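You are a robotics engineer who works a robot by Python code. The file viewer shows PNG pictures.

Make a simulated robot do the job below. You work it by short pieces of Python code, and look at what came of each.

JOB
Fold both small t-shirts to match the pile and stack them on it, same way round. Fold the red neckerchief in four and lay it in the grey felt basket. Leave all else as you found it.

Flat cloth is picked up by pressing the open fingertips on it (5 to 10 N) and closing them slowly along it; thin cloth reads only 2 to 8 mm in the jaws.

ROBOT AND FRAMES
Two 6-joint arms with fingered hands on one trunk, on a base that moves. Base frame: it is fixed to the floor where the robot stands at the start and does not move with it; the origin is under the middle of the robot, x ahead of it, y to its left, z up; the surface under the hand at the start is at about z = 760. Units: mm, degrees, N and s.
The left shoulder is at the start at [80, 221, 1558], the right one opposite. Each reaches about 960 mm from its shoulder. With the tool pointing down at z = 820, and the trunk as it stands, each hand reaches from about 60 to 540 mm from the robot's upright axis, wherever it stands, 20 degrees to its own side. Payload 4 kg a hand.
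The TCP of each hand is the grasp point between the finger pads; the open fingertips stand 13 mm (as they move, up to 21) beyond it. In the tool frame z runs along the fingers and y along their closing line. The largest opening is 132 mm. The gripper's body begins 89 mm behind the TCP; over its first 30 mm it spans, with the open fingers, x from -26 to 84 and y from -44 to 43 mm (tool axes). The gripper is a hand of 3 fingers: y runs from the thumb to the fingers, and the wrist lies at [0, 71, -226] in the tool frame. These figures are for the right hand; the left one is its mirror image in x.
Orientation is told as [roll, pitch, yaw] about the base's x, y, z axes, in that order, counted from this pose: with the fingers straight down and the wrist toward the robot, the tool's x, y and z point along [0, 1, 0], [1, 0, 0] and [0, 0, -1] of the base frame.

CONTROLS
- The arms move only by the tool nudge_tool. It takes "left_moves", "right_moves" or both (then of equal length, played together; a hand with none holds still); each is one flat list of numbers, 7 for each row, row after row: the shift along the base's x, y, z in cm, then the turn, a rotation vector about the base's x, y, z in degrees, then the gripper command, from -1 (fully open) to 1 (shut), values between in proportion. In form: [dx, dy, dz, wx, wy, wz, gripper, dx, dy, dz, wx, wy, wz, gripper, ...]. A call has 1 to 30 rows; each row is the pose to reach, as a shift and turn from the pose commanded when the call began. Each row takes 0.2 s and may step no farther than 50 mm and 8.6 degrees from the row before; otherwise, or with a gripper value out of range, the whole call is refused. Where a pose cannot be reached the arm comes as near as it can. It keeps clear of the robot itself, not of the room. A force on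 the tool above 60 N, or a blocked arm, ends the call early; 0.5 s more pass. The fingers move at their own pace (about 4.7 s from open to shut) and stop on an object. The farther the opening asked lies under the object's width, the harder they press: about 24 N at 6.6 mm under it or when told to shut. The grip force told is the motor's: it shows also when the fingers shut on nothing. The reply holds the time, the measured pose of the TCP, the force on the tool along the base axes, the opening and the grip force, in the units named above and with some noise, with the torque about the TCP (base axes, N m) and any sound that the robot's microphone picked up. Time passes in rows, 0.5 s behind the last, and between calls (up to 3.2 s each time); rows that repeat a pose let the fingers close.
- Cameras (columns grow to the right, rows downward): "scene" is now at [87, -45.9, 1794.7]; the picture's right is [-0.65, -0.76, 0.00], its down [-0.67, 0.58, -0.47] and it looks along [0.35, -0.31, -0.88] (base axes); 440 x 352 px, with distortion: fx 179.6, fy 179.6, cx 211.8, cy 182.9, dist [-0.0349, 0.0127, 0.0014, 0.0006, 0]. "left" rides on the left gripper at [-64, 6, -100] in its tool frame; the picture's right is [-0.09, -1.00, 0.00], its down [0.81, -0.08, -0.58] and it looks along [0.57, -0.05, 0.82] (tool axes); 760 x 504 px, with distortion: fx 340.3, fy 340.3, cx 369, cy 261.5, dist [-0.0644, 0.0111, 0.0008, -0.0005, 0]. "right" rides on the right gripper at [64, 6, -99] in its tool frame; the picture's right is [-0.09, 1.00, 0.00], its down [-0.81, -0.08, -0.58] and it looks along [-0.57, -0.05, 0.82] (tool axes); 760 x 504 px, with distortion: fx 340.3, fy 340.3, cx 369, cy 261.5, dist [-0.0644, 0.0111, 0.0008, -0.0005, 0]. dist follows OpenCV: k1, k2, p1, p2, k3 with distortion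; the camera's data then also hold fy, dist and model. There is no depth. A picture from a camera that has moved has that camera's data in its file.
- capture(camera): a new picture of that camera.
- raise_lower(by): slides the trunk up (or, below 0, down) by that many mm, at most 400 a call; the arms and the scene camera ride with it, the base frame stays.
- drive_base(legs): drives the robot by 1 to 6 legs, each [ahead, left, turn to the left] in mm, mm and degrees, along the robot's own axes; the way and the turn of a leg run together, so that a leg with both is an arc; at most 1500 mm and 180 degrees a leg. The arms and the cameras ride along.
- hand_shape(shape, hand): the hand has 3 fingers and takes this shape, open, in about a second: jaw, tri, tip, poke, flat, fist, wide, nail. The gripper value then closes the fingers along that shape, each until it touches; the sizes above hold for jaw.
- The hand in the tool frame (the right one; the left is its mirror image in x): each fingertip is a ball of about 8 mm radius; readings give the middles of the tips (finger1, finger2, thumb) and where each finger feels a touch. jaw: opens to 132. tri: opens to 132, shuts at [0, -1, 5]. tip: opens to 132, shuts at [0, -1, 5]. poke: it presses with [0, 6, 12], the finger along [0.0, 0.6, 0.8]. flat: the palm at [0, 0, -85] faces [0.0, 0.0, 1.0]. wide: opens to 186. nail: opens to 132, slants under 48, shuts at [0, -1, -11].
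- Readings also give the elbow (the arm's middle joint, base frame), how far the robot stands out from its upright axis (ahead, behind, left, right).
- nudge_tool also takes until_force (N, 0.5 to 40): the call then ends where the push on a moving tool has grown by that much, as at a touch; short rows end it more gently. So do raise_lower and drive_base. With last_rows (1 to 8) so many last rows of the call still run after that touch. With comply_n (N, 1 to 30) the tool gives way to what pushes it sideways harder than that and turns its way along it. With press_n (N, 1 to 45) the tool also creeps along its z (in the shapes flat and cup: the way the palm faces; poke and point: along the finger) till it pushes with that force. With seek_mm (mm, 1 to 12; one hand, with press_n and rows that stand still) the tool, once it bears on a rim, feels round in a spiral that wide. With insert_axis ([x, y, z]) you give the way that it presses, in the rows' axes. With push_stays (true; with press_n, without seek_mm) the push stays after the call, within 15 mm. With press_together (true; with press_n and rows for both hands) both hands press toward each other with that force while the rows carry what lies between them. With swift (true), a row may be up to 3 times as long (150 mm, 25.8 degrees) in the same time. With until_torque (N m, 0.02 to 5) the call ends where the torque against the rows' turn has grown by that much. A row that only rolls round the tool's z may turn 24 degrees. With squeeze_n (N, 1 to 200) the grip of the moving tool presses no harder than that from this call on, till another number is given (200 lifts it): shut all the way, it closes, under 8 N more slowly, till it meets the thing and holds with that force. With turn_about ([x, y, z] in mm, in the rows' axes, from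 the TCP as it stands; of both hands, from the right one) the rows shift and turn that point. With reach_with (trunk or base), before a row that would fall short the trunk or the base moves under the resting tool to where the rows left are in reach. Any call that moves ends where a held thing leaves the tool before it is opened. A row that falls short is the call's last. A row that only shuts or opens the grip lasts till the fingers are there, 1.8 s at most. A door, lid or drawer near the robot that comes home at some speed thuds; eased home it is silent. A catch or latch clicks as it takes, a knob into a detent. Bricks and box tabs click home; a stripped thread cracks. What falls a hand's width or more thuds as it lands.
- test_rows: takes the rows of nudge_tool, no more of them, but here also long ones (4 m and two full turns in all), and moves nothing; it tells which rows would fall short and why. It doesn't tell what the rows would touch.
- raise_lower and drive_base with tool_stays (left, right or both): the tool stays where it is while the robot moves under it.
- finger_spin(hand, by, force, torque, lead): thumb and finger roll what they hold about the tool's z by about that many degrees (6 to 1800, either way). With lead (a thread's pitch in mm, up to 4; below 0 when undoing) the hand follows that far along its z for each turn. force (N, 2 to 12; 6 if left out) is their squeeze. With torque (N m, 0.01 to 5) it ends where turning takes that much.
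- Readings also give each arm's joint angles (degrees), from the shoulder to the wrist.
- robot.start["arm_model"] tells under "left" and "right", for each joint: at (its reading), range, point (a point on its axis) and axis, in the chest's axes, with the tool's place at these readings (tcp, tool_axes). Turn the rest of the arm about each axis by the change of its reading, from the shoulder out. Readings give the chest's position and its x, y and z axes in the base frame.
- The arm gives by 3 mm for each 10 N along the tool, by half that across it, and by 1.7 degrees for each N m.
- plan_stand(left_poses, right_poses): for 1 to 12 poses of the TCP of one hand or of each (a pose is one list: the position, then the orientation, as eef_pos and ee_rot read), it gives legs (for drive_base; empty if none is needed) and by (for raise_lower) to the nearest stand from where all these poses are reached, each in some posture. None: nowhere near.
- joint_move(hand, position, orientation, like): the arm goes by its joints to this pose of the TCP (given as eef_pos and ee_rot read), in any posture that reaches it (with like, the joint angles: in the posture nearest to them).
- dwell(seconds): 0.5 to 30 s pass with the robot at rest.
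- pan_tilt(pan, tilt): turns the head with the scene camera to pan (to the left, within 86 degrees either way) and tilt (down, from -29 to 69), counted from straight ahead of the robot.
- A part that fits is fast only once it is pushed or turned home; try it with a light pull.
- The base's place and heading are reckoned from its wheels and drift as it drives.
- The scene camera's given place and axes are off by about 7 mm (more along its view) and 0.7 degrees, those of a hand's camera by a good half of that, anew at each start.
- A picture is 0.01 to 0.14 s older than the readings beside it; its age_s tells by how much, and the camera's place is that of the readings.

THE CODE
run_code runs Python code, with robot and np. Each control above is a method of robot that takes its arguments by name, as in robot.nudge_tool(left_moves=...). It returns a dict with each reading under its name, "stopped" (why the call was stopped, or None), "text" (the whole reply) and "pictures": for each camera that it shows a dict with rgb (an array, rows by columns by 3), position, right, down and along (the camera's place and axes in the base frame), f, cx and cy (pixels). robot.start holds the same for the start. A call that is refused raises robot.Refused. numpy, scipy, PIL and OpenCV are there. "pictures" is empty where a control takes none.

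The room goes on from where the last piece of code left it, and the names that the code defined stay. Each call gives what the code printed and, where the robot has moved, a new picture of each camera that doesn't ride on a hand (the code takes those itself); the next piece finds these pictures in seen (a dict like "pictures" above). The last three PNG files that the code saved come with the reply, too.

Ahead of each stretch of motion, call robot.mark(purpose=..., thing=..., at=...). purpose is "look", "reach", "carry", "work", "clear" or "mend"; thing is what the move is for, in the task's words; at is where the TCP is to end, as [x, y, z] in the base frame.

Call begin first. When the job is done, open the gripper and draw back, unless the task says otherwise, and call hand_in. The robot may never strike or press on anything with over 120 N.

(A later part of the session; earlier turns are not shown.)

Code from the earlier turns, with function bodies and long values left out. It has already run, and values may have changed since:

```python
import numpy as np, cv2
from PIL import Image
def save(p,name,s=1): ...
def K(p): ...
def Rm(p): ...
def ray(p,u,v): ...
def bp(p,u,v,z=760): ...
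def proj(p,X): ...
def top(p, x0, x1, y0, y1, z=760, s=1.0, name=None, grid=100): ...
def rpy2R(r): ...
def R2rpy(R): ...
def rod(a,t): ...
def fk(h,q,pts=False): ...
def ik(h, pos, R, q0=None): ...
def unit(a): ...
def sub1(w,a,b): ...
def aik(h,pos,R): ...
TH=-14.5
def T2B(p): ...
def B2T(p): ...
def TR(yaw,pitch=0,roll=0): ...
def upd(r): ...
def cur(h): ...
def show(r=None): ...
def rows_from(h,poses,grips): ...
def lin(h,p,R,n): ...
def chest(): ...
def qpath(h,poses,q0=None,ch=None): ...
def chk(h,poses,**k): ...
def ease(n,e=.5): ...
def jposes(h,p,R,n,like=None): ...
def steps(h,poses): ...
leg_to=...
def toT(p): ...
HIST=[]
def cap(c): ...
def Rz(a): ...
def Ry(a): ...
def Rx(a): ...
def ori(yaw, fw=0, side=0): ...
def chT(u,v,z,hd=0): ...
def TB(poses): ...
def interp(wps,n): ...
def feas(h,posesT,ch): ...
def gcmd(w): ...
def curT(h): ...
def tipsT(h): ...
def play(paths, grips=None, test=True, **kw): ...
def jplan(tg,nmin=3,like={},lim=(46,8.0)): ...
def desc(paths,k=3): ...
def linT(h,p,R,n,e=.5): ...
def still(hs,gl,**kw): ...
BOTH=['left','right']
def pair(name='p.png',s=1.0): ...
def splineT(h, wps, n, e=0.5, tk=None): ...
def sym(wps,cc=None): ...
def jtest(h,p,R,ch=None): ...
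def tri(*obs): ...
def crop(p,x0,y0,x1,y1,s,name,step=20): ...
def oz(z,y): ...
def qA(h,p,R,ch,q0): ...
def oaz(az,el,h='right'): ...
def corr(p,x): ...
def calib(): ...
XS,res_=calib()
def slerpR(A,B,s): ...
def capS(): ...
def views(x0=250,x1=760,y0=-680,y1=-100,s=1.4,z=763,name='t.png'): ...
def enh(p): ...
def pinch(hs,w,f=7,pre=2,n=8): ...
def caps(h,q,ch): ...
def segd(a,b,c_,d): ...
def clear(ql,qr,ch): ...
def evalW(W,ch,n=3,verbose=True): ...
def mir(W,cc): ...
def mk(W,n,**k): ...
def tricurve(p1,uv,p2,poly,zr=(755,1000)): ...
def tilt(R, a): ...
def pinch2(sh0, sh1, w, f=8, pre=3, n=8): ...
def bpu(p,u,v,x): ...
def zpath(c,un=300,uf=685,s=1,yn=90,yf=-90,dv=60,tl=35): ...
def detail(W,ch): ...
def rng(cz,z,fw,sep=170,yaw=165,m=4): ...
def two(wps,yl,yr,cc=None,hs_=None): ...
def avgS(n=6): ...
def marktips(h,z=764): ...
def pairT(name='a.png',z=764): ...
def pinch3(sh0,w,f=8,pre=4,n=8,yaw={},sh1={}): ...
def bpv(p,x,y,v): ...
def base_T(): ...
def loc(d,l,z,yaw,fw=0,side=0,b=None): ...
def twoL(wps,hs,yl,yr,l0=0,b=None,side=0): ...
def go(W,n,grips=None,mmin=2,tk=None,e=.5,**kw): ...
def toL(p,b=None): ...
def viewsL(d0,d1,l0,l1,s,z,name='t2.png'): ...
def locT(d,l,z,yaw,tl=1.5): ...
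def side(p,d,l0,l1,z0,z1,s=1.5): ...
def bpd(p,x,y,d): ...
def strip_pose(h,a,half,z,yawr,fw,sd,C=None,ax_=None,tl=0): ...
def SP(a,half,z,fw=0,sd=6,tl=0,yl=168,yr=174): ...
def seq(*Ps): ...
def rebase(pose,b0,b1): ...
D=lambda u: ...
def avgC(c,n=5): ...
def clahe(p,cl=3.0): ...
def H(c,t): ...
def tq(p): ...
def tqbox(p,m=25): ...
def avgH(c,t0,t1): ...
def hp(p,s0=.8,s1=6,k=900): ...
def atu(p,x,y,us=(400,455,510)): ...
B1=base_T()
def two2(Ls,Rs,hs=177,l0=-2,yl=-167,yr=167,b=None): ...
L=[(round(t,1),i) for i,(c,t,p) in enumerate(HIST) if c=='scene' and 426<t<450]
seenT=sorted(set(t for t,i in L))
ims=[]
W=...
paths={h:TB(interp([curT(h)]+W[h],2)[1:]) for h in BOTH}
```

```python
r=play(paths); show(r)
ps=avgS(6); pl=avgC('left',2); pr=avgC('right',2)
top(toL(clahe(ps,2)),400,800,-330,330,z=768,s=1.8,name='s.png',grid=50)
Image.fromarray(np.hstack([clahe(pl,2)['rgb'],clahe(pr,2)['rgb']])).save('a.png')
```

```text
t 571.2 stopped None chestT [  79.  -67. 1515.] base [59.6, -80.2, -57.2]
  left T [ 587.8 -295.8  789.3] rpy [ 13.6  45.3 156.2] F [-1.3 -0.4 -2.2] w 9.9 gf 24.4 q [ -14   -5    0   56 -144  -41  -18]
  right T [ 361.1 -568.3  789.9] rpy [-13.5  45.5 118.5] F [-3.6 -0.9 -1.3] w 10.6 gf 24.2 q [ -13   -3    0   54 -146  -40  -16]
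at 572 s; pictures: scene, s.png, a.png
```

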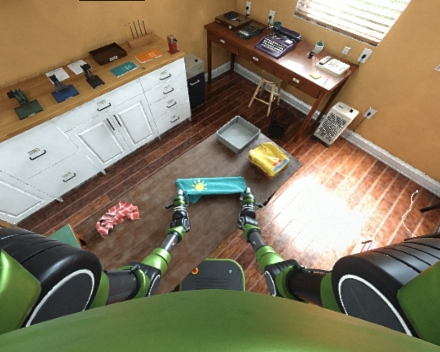

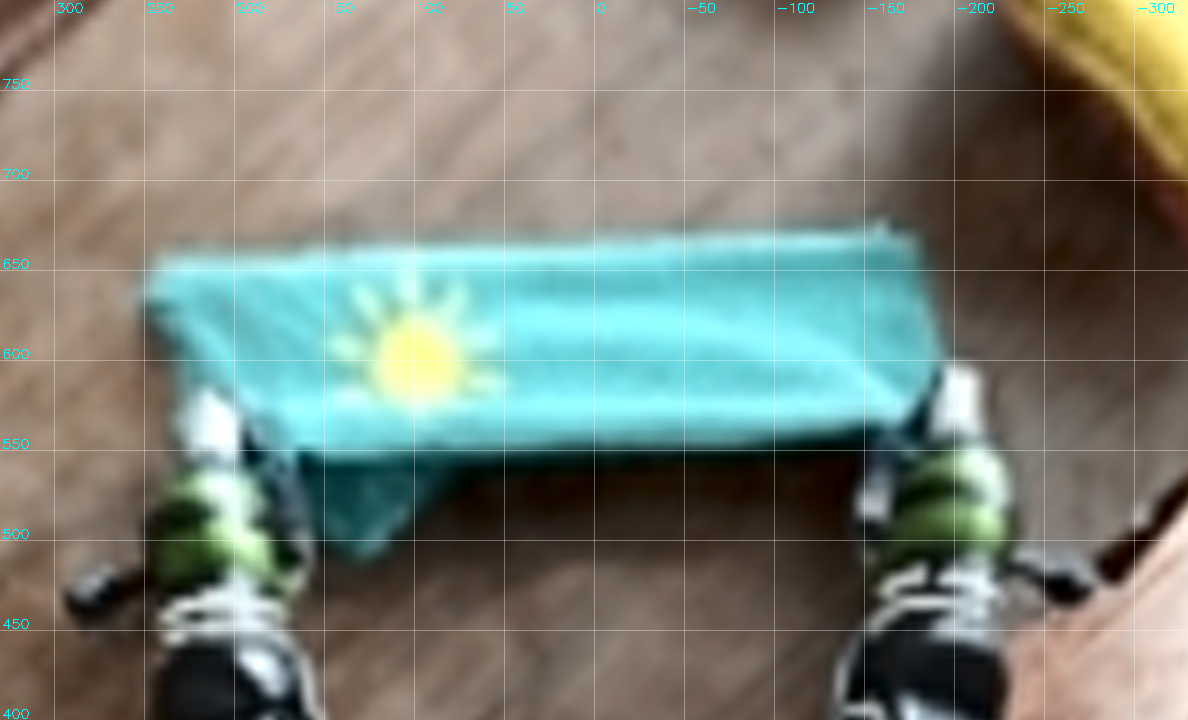

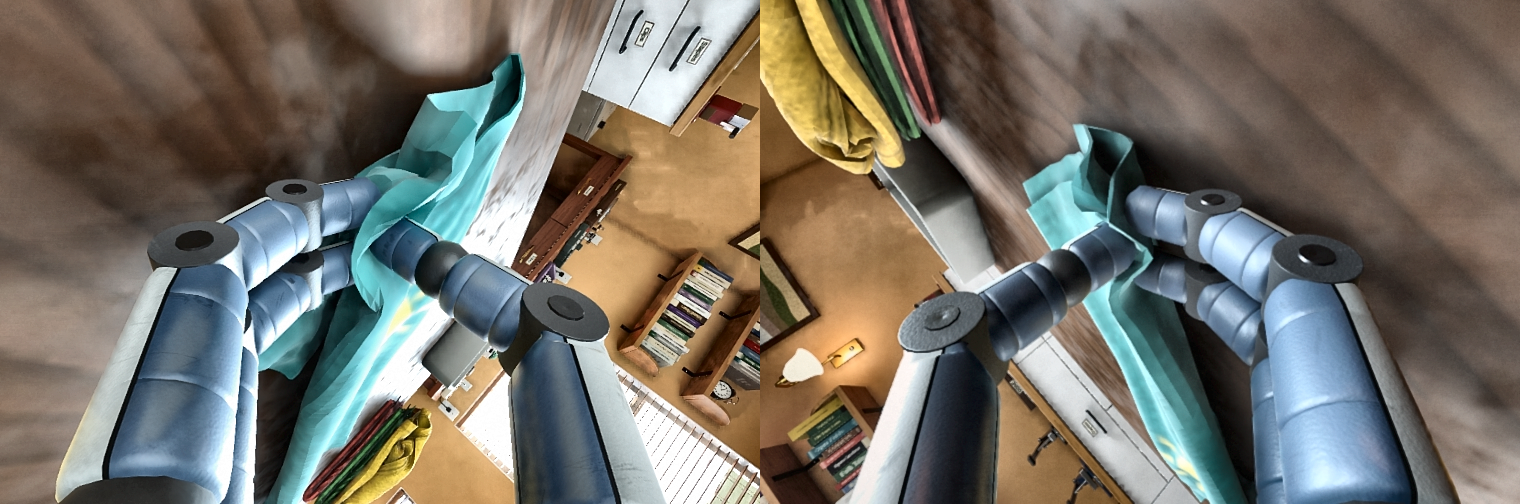

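```python
W=two2([(512,798,47),(487,793,47)],[(530,798,47),(508,793,47)],b=B1)
robot.mark(purpose='work',thing='turquoise t-shirt',at=T2B(W['right'][-1][0]).tolist())
go(W,5,e=.3)
ps=avgS(6); pl=avgC('left',2); pr=avgC('right',2)
top(toL(clahe(ps,2)),400,800,-330,330,z=768,s=1.8,name='s.png',grid=50)
Image.fromarray(np.hstack([clahe(pl,2)['rgb'],clahe(pr,2)['rgb']])).save('a.png')
```

```text
left min margin 21 max step 3 end q [ -17.  -12.    0.   63. -140.  -42.  -21.]
right min margin 19 max step 3 end q [ -15.   -9.    0.   60. -142.  -41.  -19.]
  rows 5 steps [10.5  0.1]
t 573.9 stopped None chestT [  79.  -66. 1515.] base [59.6, -80.2, -57.2]
  left T [ 554.6 -263.8  793.5] rpy [ 13.2  45.7 155.5] F [-1.6 -0.8 -2. ] w 9.9 gf 24.3 q [ -17  -12    0   63 -141  -42  -21]
  right T [ 329.3 -538.6  792.9] rpy [-13.6  45.5 118.5] F [-4.1 -1.6 -1.3] w 10.6 gf 23.7 q [ -16   -9    0   61 -142  -41  -20]
at 574 s; pictures: scene, s.png, a.png
```

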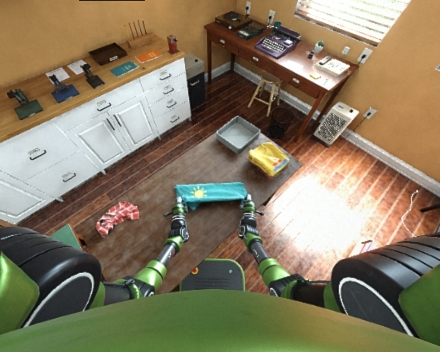

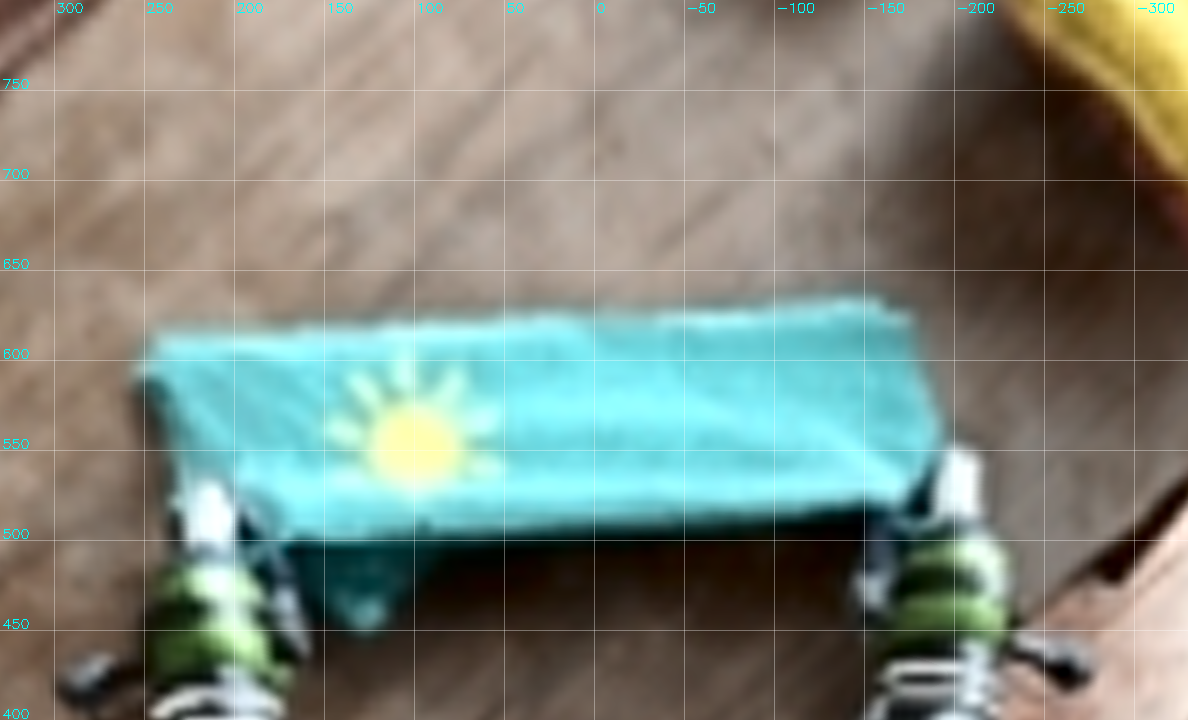

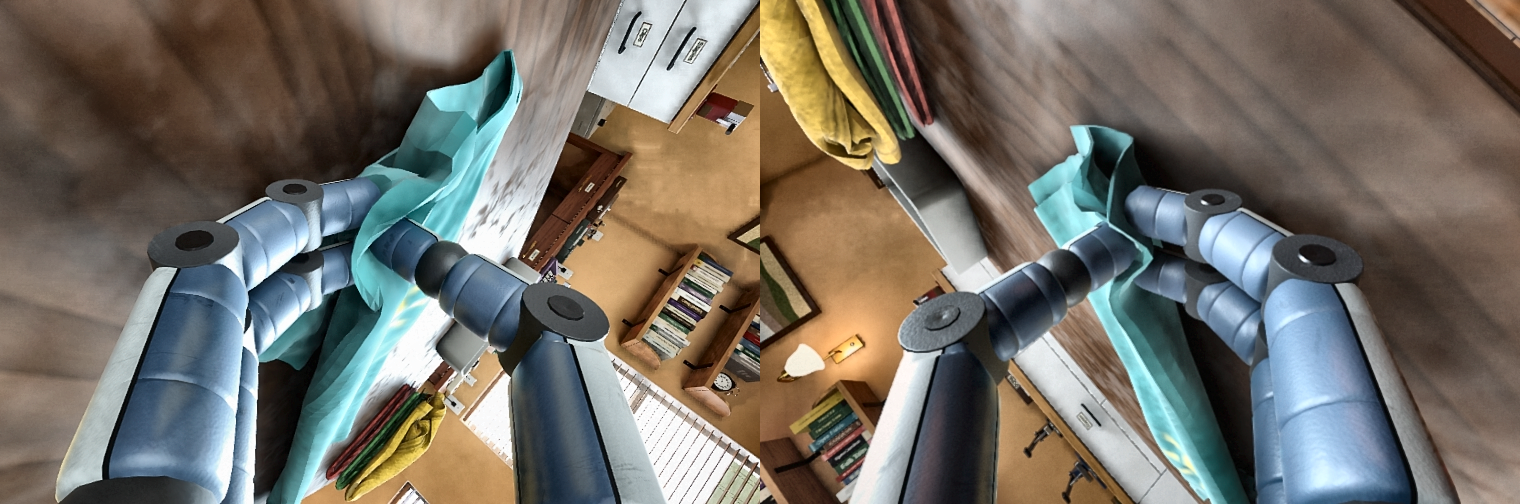

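```python
robot.mark(purpose='mend',thing='turquoise t-shirt',at=T2B(loc(522,-179,790,0,b=B1)[0]).tolist())
W=two2([(512,850,45),(560,897,42),(615,927,38),(665,940,35)],[(530,845,45),(575,884,42),(622,905,38),(665,913,35)],b=B1)
print(evalW(W,chest()))
go(W,11,e=.3)
ps=avgS(6); pl=avgC('left',2); pr=avgC('right',2)
top(toL(clahe(ps,2)),400,800,-330,330,z=765,s=1.8,name='s.png',grid=50)
Image.fromarray(np.hstack([clahe(pl,2)['rgb'],clahe(pr,2)['rgb']])).save('a.png')
```

```text
({'left': 36, 'right': 34}, 184)
left min margin 27 max step 14 end q [  -9.    4.    0.   82.  -54.  -21. -116.]
right min margin 25 max step 12 end q [  -8.    5.    0.   76.  -65.  -18. -104.]
  rows 11 steps [26.   1.7]
t 576.7 stopped None chestT [  80.  -68. 1515.] base [59.6, -80.2, -57.2]
  left T [ 685.  -385.7  939.6] rpy [  9.3  33.9 153.4] F [-2.  -0.1 -2.5] w 9.6 gf 23.8 q [  -9    4    0   83  -53  -21 -116]
  right T [ 445.3 -645.2  912.5] rpy [ -9.4  33.9 121.5] F [-3.6 -1.2 -0.8] w 10.6 gf 23.9 q [  -8    4    0   78  -64  -18 -105]
at 578 s; pictures: scene, s.png, a.png
```

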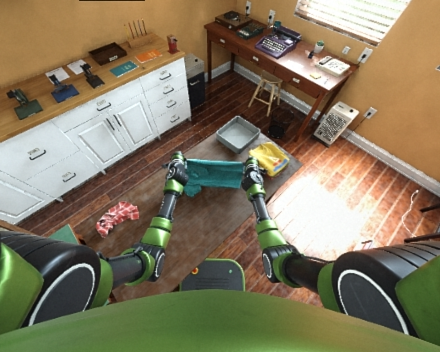

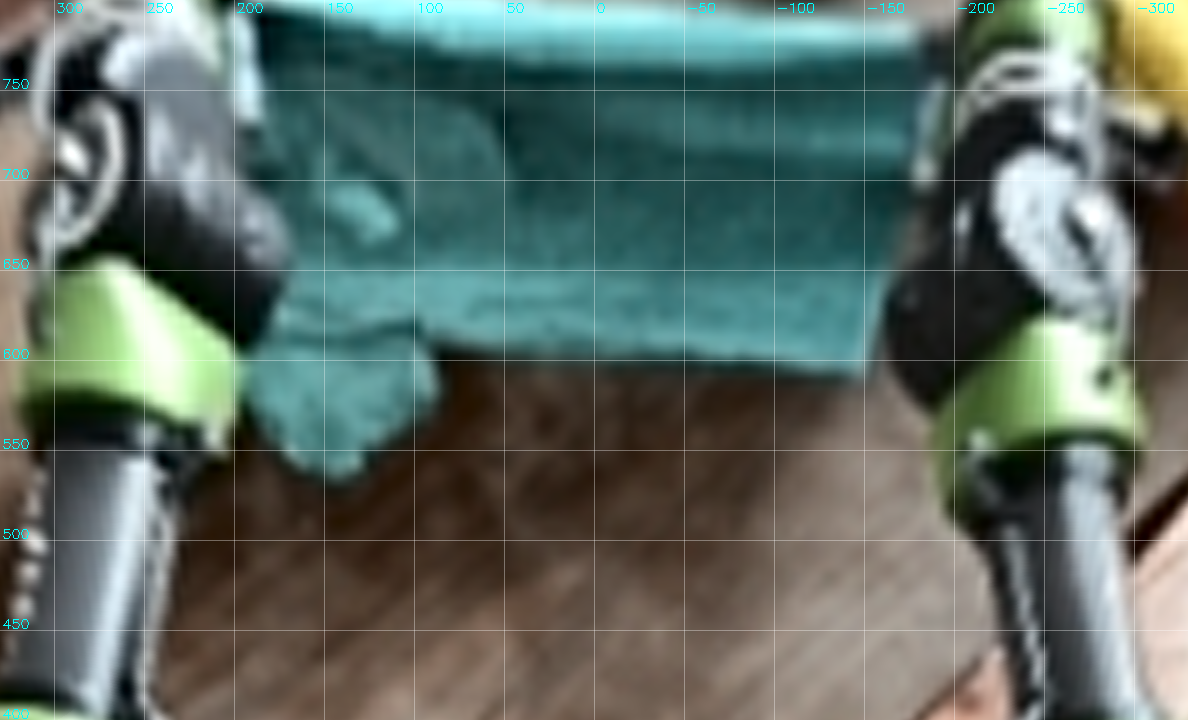

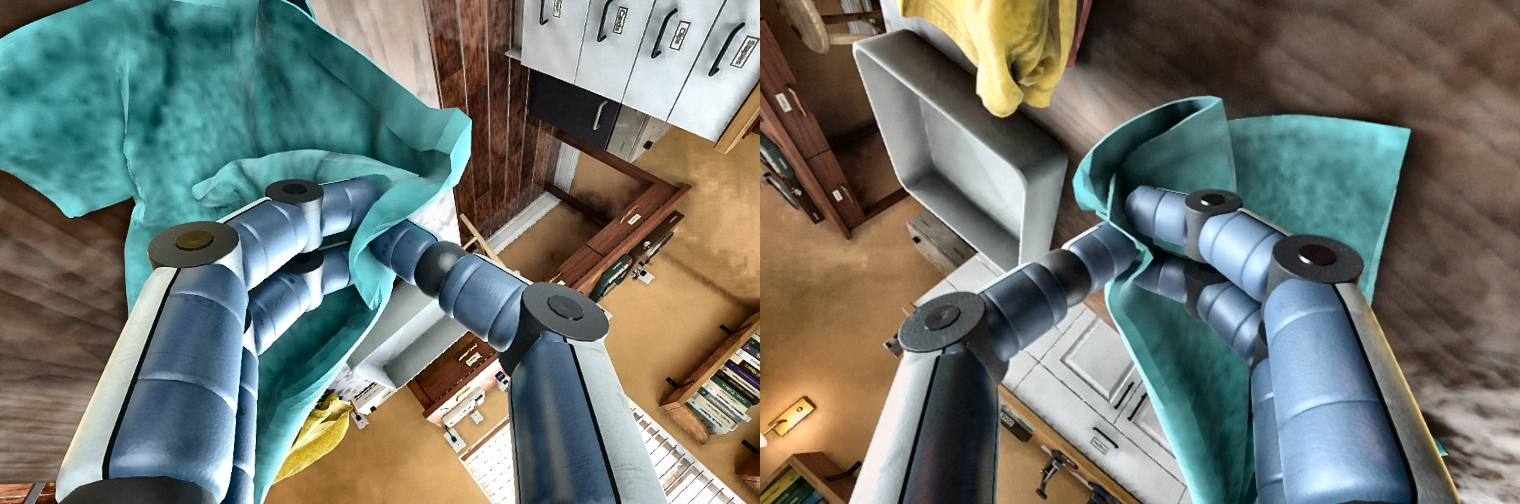

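```python
W=two2([(643,901,38),(600,858,44),(553,820,47),(510,790,47)],[(645,878,38),(606,842,44),(567,812,47),(529,790,47)],b=B1)
robot.mark(purpose='work',thing='turquoise t-shirt',at=T2B(W['right'][-1][0]).tolist())
paths={h:TB(interp([curT(h)]+W[h],3)[1:]) for h in BOTH}
for h in BOTH:
    o=qpath(h,paths[h]); print(h,len(o),min(x[1] for x in o),max(x[2] for x in o),steps(h,paths[h]))
r=play(paths); show(r)
ps=avgS(6); pl=avgC('left',2); pr=avgC('right',2)
top(toL(clahe(ps,2)),400,800,-330,330,z=768,s=1.8,name='s.png',grid=50)
Image.fromarray(np.hstack([clahe(pl,2)['rgb'],clahe(pr,2)['rgb']])).save('a.png')
```

```text
left 12 21.608370580730252 17.78186349792078 (np.float64(20.270394394014435), np.float64(1.9999999999999976))
right 12 19.60928577177245 15.457463704811559 (np.float64(17.691806012954196), np.float64(1.9999999999999973))
t 580.8 stopped None chestT [  79.  -66. 1515.] base [59.6, -80.2, -57.2]
  left T [ 571.1 -279.6  790.1] rpy [ 13.2  45.4 155.5] F [-1.4 -0.8 -2. ] w 9.6 gf 24.3 q [ -15   -9    0   60 -143  -41  -19]
  right T [ 345.5 -553.   790.3] rpy [-13.2  45.3 118.6] F [-3.8 -1.1 -0.8] w 10.6 gf 24.0 q [ -14   -6    0   57 -143  -41  -19]
at 581 s; pictures: scene, s.png, a.png
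```

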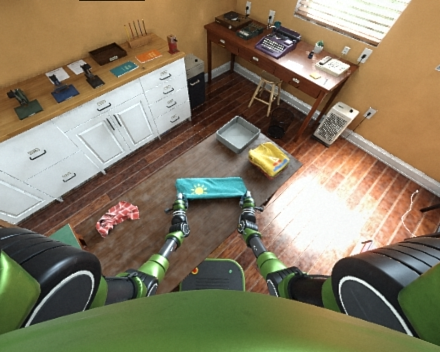

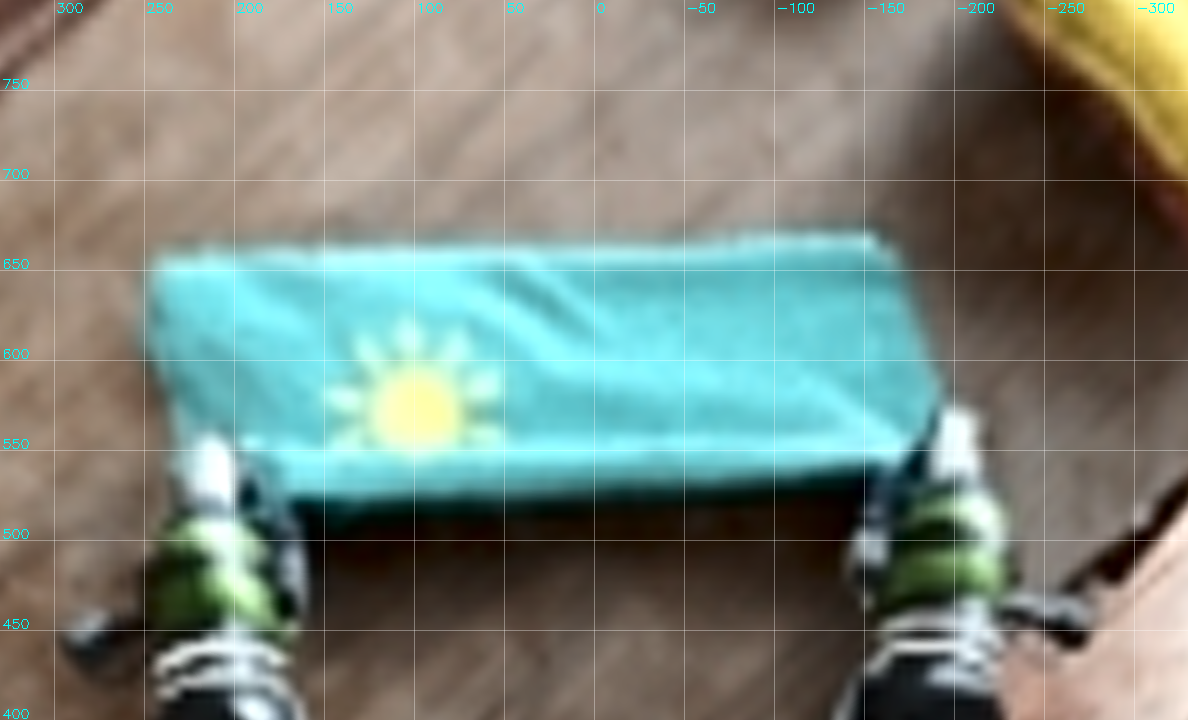

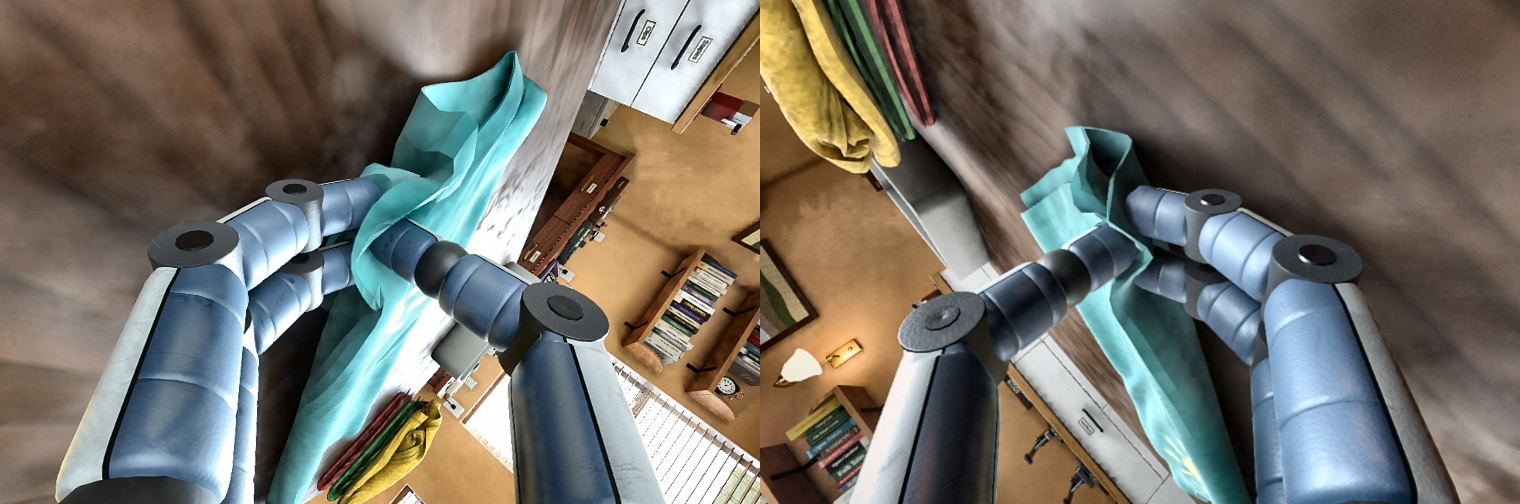

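```python
rel=[(-3,794,47),(-3,794,47),(-3,794,47),(-18,807,46),(-48,839,42)]
W=two2([(510+a,z,f) for a,z,f in rel],[(529+a,z,f) for a,z,f in rel],b=B1)
robot.mark(purpose='clear',thing='turquoise t-shirt',at=T2B(W['right'][-1][0]).tolist())
g=[gcmd(x) for x in (18,27,34,38,40)]
r=play({h:TB(W[h]) for h in BOTH},{h:g for h in BOTH}); show(r)
ps=avgS(6); pl=avgC('left',2); pr=avgC('right',2)
top(toL(clahe(ps,2)),400,800,-330,330,z=768,s=1.8,name='s.png',grid=50)
Image.fromarray(np.hstack([clahe(pl,2)['rgb'],clahe(pr,2)['rgb']])).save('a.png')
```

```text
t 584.1 stopped None chestT [  79.  -66. 1515.] base [59.6, -80.3, -57.2]
  left T [ 535.9 -247.5  839.6] rpy [ 11.3  40.6 154.7] F [-1.5  0.  -2.2] w 39.9 gf 0.1 q [ -19  -21    0   84 -120  -32  -43]
  right T [ 309.8 -520.7  839.5] rpy [-11.6  40.7 120. ] F [-4.  -0.4 -0.9] w 38.9 gf 0.0 q [ -17  -19    0   82 -122  -30  -41]
at 584 s; pictures: scene, s.png, a.png
```

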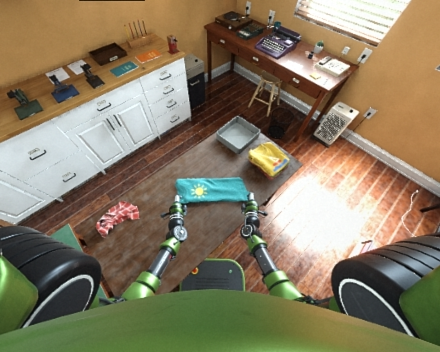

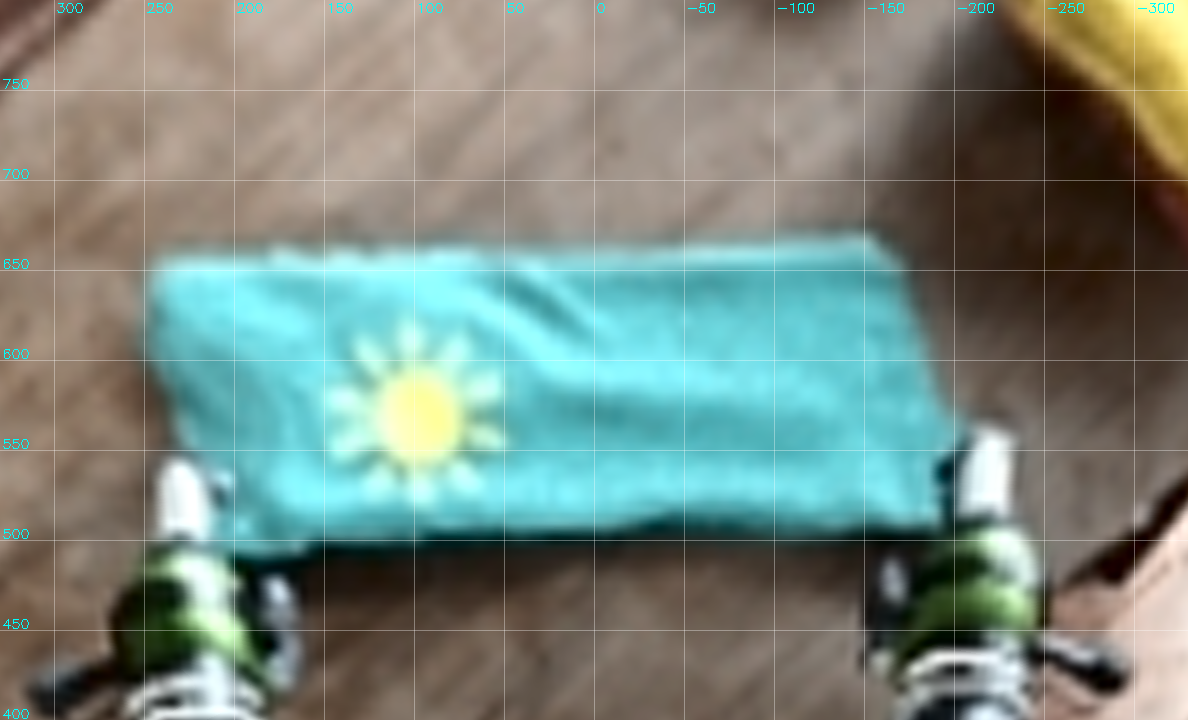

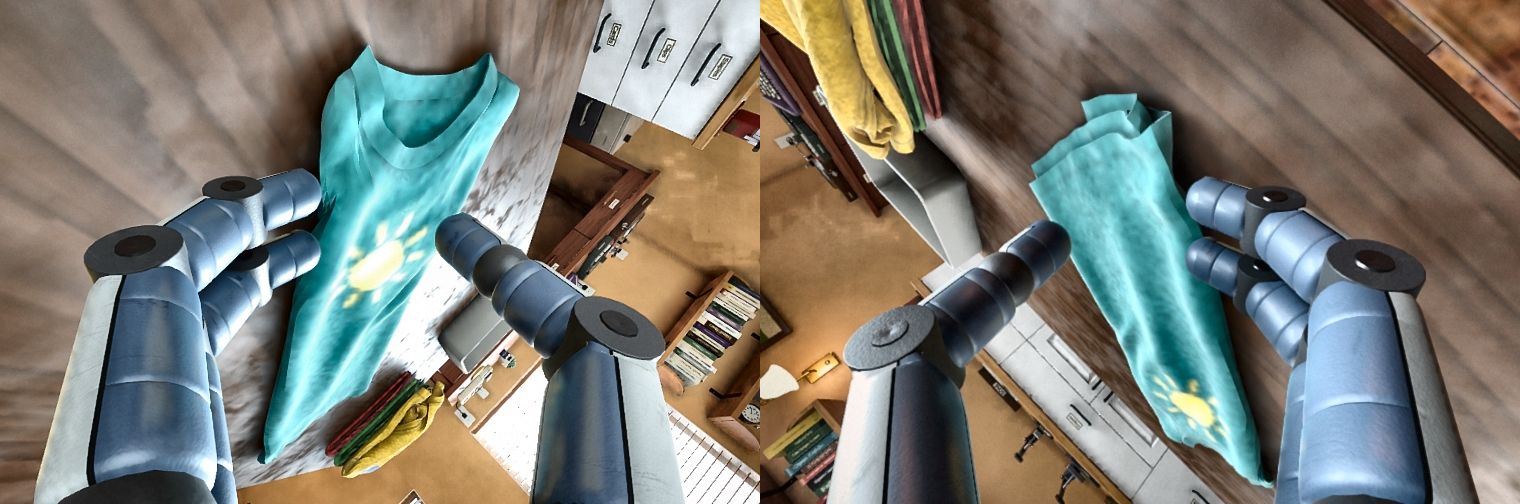

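```python
import linecache
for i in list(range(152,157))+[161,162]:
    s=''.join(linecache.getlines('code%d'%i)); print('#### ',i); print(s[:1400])
ims=[]
for t in (448,454,457):
    ims.append(np.hstack([cv2.resize(clahe(H(c,t),2)['rgb'],(570,378)) for c in BOTH]))
Image.fromarray(np.vstack(ims)).save('a.png')
```

```text
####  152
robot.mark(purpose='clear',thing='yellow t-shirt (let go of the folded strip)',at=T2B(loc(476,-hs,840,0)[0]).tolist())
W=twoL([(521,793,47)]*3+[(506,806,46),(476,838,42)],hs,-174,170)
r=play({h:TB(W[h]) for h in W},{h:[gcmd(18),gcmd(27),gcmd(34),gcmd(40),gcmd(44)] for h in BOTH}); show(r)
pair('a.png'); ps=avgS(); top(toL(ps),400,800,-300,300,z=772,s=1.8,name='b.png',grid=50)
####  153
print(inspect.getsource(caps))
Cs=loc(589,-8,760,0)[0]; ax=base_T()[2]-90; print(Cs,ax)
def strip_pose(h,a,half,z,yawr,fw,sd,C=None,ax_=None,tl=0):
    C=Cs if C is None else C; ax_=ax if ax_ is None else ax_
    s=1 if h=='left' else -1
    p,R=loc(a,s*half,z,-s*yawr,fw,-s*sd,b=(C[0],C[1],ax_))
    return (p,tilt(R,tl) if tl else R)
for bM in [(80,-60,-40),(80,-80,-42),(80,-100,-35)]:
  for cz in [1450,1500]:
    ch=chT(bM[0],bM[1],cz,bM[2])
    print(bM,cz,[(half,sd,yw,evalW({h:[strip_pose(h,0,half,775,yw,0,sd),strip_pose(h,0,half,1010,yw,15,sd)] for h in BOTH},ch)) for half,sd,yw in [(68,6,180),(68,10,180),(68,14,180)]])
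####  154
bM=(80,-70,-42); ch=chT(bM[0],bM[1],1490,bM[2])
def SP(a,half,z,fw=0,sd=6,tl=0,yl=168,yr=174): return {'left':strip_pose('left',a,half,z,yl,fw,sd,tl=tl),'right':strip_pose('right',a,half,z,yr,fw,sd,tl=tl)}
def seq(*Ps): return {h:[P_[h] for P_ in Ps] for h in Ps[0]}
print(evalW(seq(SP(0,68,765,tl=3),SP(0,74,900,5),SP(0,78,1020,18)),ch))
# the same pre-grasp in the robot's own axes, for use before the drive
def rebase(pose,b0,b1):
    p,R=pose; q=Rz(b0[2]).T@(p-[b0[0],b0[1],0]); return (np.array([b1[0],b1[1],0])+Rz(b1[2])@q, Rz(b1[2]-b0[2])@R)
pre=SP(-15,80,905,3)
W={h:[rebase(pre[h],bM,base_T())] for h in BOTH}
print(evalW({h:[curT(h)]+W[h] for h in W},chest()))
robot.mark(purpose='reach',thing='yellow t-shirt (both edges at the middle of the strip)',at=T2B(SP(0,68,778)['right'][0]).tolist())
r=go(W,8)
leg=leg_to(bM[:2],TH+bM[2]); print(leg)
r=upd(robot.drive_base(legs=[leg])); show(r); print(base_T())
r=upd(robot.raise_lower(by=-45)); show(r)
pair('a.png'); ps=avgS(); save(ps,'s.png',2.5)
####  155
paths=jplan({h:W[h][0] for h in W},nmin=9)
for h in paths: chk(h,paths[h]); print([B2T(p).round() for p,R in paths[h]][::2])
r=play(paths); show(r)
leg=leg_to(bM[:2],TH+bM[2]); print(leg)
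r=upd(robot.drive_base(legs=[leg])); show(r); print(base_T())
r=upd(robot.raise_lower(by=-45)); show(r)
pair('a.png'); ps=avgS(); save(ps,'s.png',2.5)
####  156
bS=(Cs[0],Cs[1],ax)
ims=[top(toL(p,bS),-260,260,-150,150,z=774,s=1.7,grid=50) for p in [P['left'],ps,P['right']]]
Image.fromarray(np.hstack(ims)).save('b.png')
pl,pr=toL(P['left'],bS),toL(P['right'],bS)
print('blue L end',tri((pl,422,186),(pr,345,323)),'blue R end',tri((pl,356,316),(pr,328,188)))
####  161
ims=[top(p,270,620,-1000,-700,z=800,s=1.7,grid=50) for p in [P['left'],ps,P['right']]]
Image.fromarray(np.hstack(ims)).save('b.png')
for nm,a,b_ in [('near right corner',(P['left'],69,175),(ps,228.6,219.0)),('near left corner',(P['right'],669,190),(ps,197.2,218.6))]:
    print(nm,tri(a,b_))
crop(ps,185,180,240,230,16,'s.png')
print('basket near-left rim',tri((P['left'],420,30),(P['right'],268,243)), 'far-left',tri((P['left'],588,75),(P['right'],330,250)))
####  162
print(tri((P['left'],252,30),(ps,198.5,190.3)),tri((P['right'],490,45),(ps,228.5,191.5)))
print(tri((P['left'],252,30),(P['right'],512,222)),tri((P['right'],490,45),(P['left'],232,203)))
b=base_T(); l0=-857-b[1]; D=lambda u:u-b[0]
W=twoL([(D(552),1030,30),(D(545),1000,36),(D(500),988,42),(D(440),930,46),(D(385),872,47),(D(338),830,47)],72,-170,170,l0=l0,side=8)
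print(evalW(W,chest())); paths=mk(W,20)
at 584 s; pictures: a.png
```

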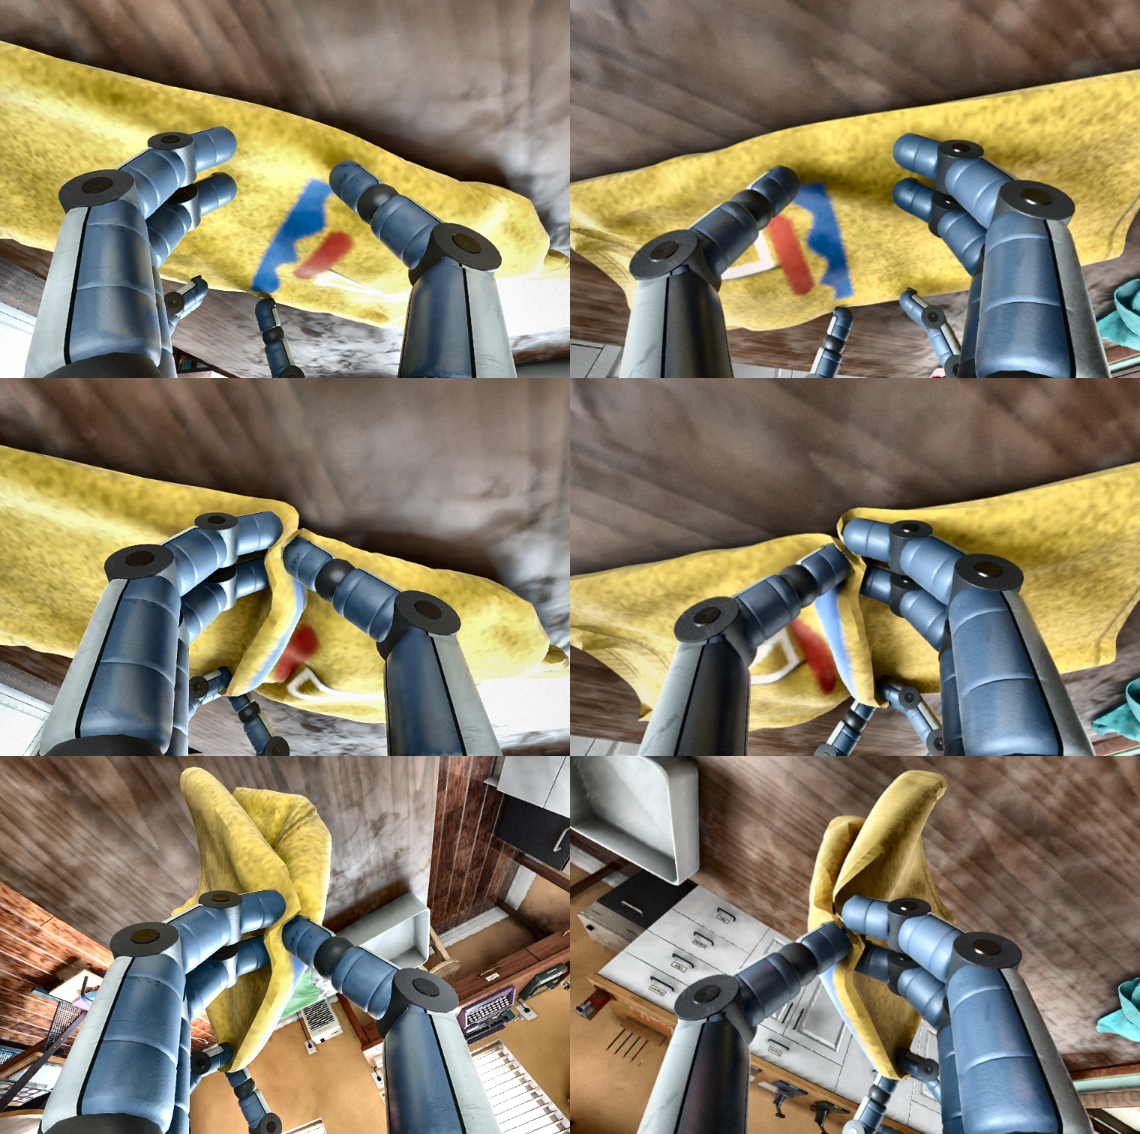

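```python
Cs=loc(582,25,760,0,b=B1)[0]; ax=B1[2]+90+1.8; print(Cs,ax)
bM=(72,-728,42); ch=chT(bM[0],bM[1],1490,bM[2])
for half,sd in [(70,6),(65,6),(65,8),(65,10)]:
    print(half,sd,evalW(seq(SP(0,half,765,0,sd,3,174,168),SP(0,half,900,5,sd,0,174,168),SP(0,half,1020,18,sd,0,174,168)),ch))
pre=SP(-15,80,905,3,7,0,174,168)
W={h:[rebase(pre[h],bM,base_T())] for h in BOTH}
paths=jplan({h:W[h][0] for h in W},nmin=9)
for h in paths: chk(h,paths[h]); print([B2T(p).round().tolist() for p,R in paths[h]][::2])
print(leg_to(bM[:2],TH+bM[2]))
```

```text
[ 522.45636182 -439.0388555   760.        ] 49.099999999999994
70 6 ({'left': 38, 'right': 7}, 13)
65 6 ({'left': 38, 'right': 8}, 4)
65 8 ({'left': 38, 'right': 6}, 17)
65 10 ({'left': 37, 'right': 3}, 30)
left min margin 47 max step 10 end q [ -33.    4.    0.   90.  -29.  -61. -124.]
[[545.0, -256.0, 847.0], [563.0, -279.0, 863.0], [562.0, -309.0, 872.0], [532.0, -347.0, 878.0], [484.0, -385.0, 890.0], [441.0, -411.0, 905.0]]
right min margin 5 max step 14 end q [  -5.   -2.    0.   96.   -1.  -52. -167.]
[[307.0, -537.0, 845.0], [296.0, -571.0, 855.0], [287.0, -586.0, 857.0], [296.0, -574.0, 862.0], [323.0, -554.0, 881.0], [348.0, -541.0, 905.0]]
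[-1.9131851304625282, -729.8708115020864, 84.7]
at 584 s; pictures: none, as the robot has not moved
```

```python
pre=SP(-15,80,895,3,7,0,174,165)
W={h:[rebase(pre[h],bM,base_T())] for h in BOTH}
paths=jplan({h:W[h][0] for h in W},nmin=9)
for h in paths: chk(h,paths[h])
robot.mark(purpose='reach',thing='turquoise t-shirt (both edges at the middle of the strip)',at=T2B(SP(0,65,778)['right'][0]).tolist())
r=play(paths,{h:gcmd(44) for h in BOTH}); show(r)
r=upd(robot.drive_base(legs=[leg_to(bM[:2],TH+bM[2])])); show(r); print(base_T())
pl=avgC('left',2); pr=avgC('right',2); ps=avgS(); bS=(Cs[0],Cs[1],ax)
Image.fromarray(np.hstack([top(toL(clahe(p,2),bS),-260,260,-150,150,z=772,s=1.9,grid=50) for p in [pl,ps,pr]])).save('b.png'); pair('a.png')
```

```text
left min margin 47 max step 11 end q [ -33.    4.    0.   88.  -29.  -59. -123.]
right min margin 10 max step 15 end q [  -5.   -2.    0.   95.   -4.  -51. -162.]
t 586.6 stopped None chestT [  79.  -68. 1515.] base [59.6, -80.2, -57.2]
  left T [ 440.9 -410.9  894.6] rpy [  7.3   2.3 150.6] F [-0.2  0.  -0.2] w 43.6 gf 0.0 q [ -33    3    0   89  -29  -59 -123]
  right T [ 347.8 -541.4  894.5] rpy [ -7.4   1.3 129.4] F [-0.8 -0.3 -0.6] w 42.9 gf 0.1 q [  -6   -3    0   96   -4  -51 -162]
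t 590.6 stopped None chestT [  80. -735. 1515.] base [-109.0, -730.4, 28.4]
  left T [ 449.9 -399.5  894.5] rpy [   7.2    2.3 -123.9] F [ 0.4  0.1 -0.5] w 43.6 gf 0.0 q [ -33    3    0   89  -29  -59 -124]
  right T [ 572.4 -503.   894.5] rpy [  -7.8    1.2 -145.2] F [ 0.1 -0.8 -0.4] w 42.9 gf 0.1 q [  -6   -3    0   96   -4  -51 -162]
(np.float64(77.34946216015024), np.float64(-734.426456974104), 42.9)
at 591 s; pictures: scene, b.png, a.png
```

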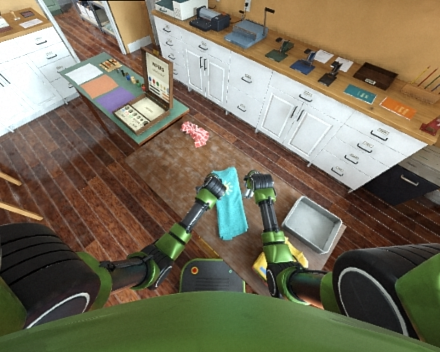

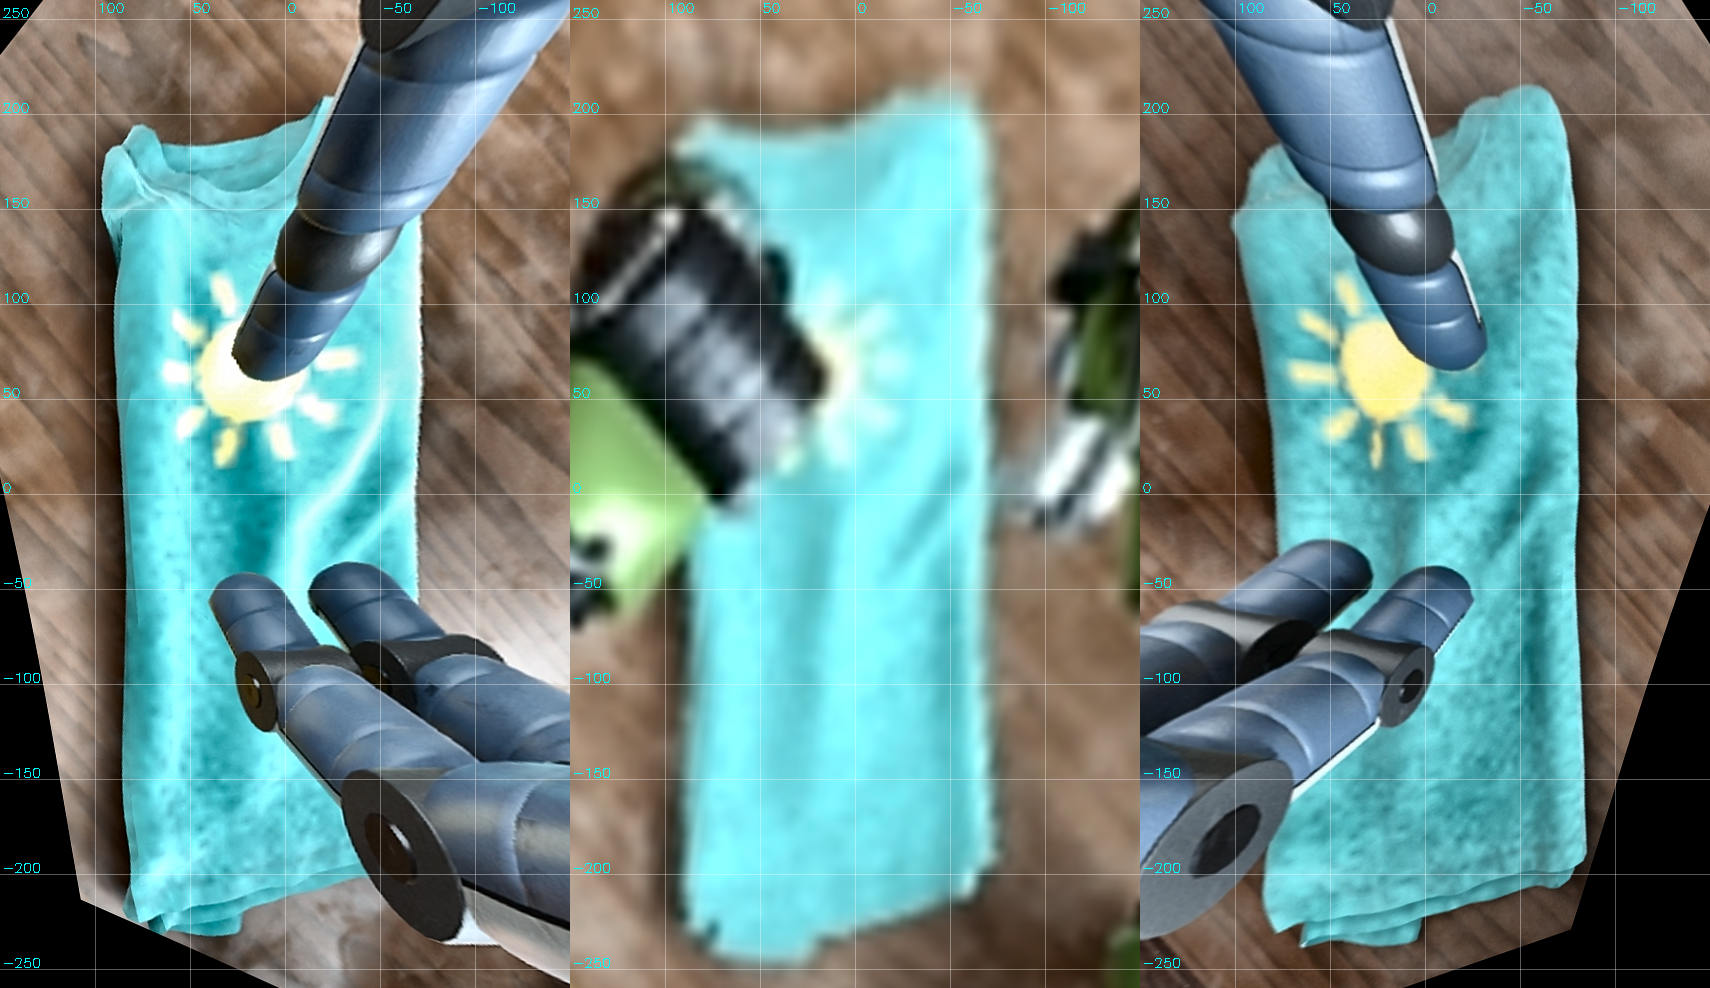

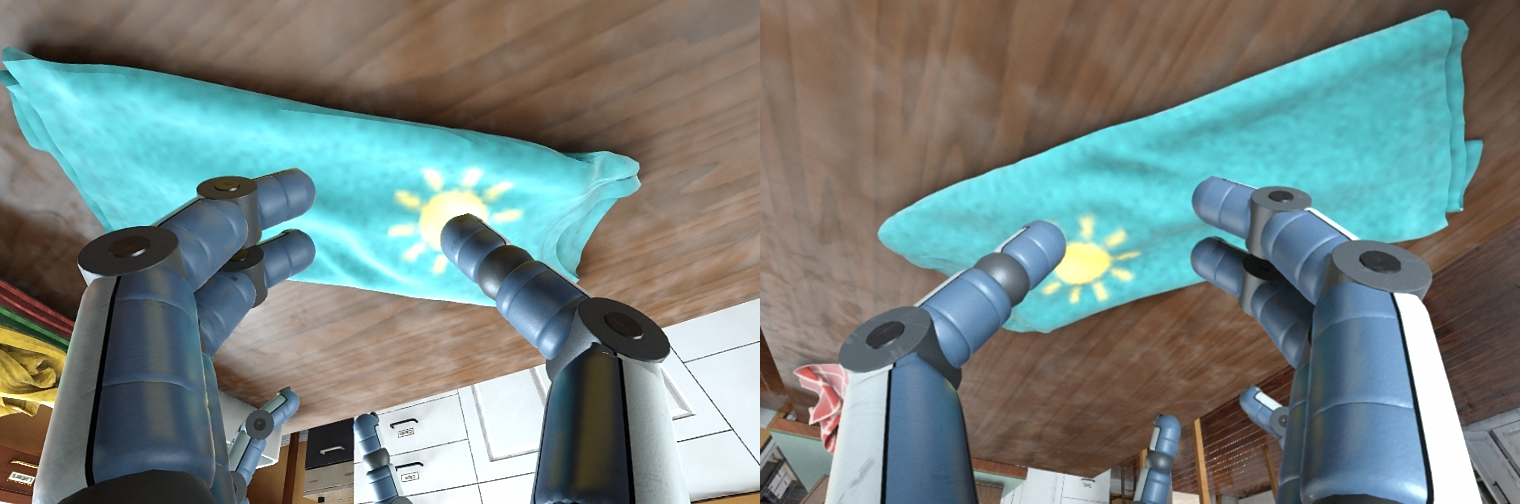

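```python
def SQ(z,fw=0,tl=2.5,al=-26,ar=1,hl=68,hr=63,sd=8): return {'left':strip_pose('left',al,hl,z,174,fw,sd,tl=tl),'right':strip_pose('right',ar,hr,z,168,fw,sd,tl=tl)}
print(evalW(seq(SQ(792),SQ(762)),chest()),[qA(h,*SQ(762)[h],chest(),None)[0].round() for h in BOTH])
r=go(seq(SQ(792)),6); pairT(z=768); print(tipsT('left').round(),tipsT('right').round())
```

```text
({'left': 53, 'right': 8}, 39) [array([ -32.,   12.,    0.,   55.,  -32.,  -39., -112.]), array([  -7.,    9.,    0.,   59.,   -2.,  -32., -164.])]
left min margin 49 max step 5 end q [ -32.   10.    0.   64.  -29.  -45. -117.]
right min margin 8 max step 6 end q [  -7.    7.    0.   68.   -2.  -38. -164.]
  rows 6 steps [21.4  1.2]
t 592.3 stopped None chestT [  79. -732. 1515.] base [-109.2, -730.1, 28.3]
  left T [ 453.2 -413.5  792.2] rpy [   8.1   -3.2 -125.1] F [ 0.1 -0.2  0.3] w 43.6 gf 0.0 q [ -33    9    0   65  -29  -46 -117]
  right T [ 570.  -479.6  791.5] rpy [  -7.6   -4.2 -142.6] F [-0.4  0.3  0. ] w 42.9 gf 0.1 q [  -7    6    0   69   -2  -38 -163]
[[ 427. -432.  788.]
 [ 445. -445.  790.]
 [ 471. -389.  786.]] [[ 553. -506.  786.]
 [ 539. -488.  789.]
 [ 594. -461.  786.]]
at 592 s; pictures: scene, a.png
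```

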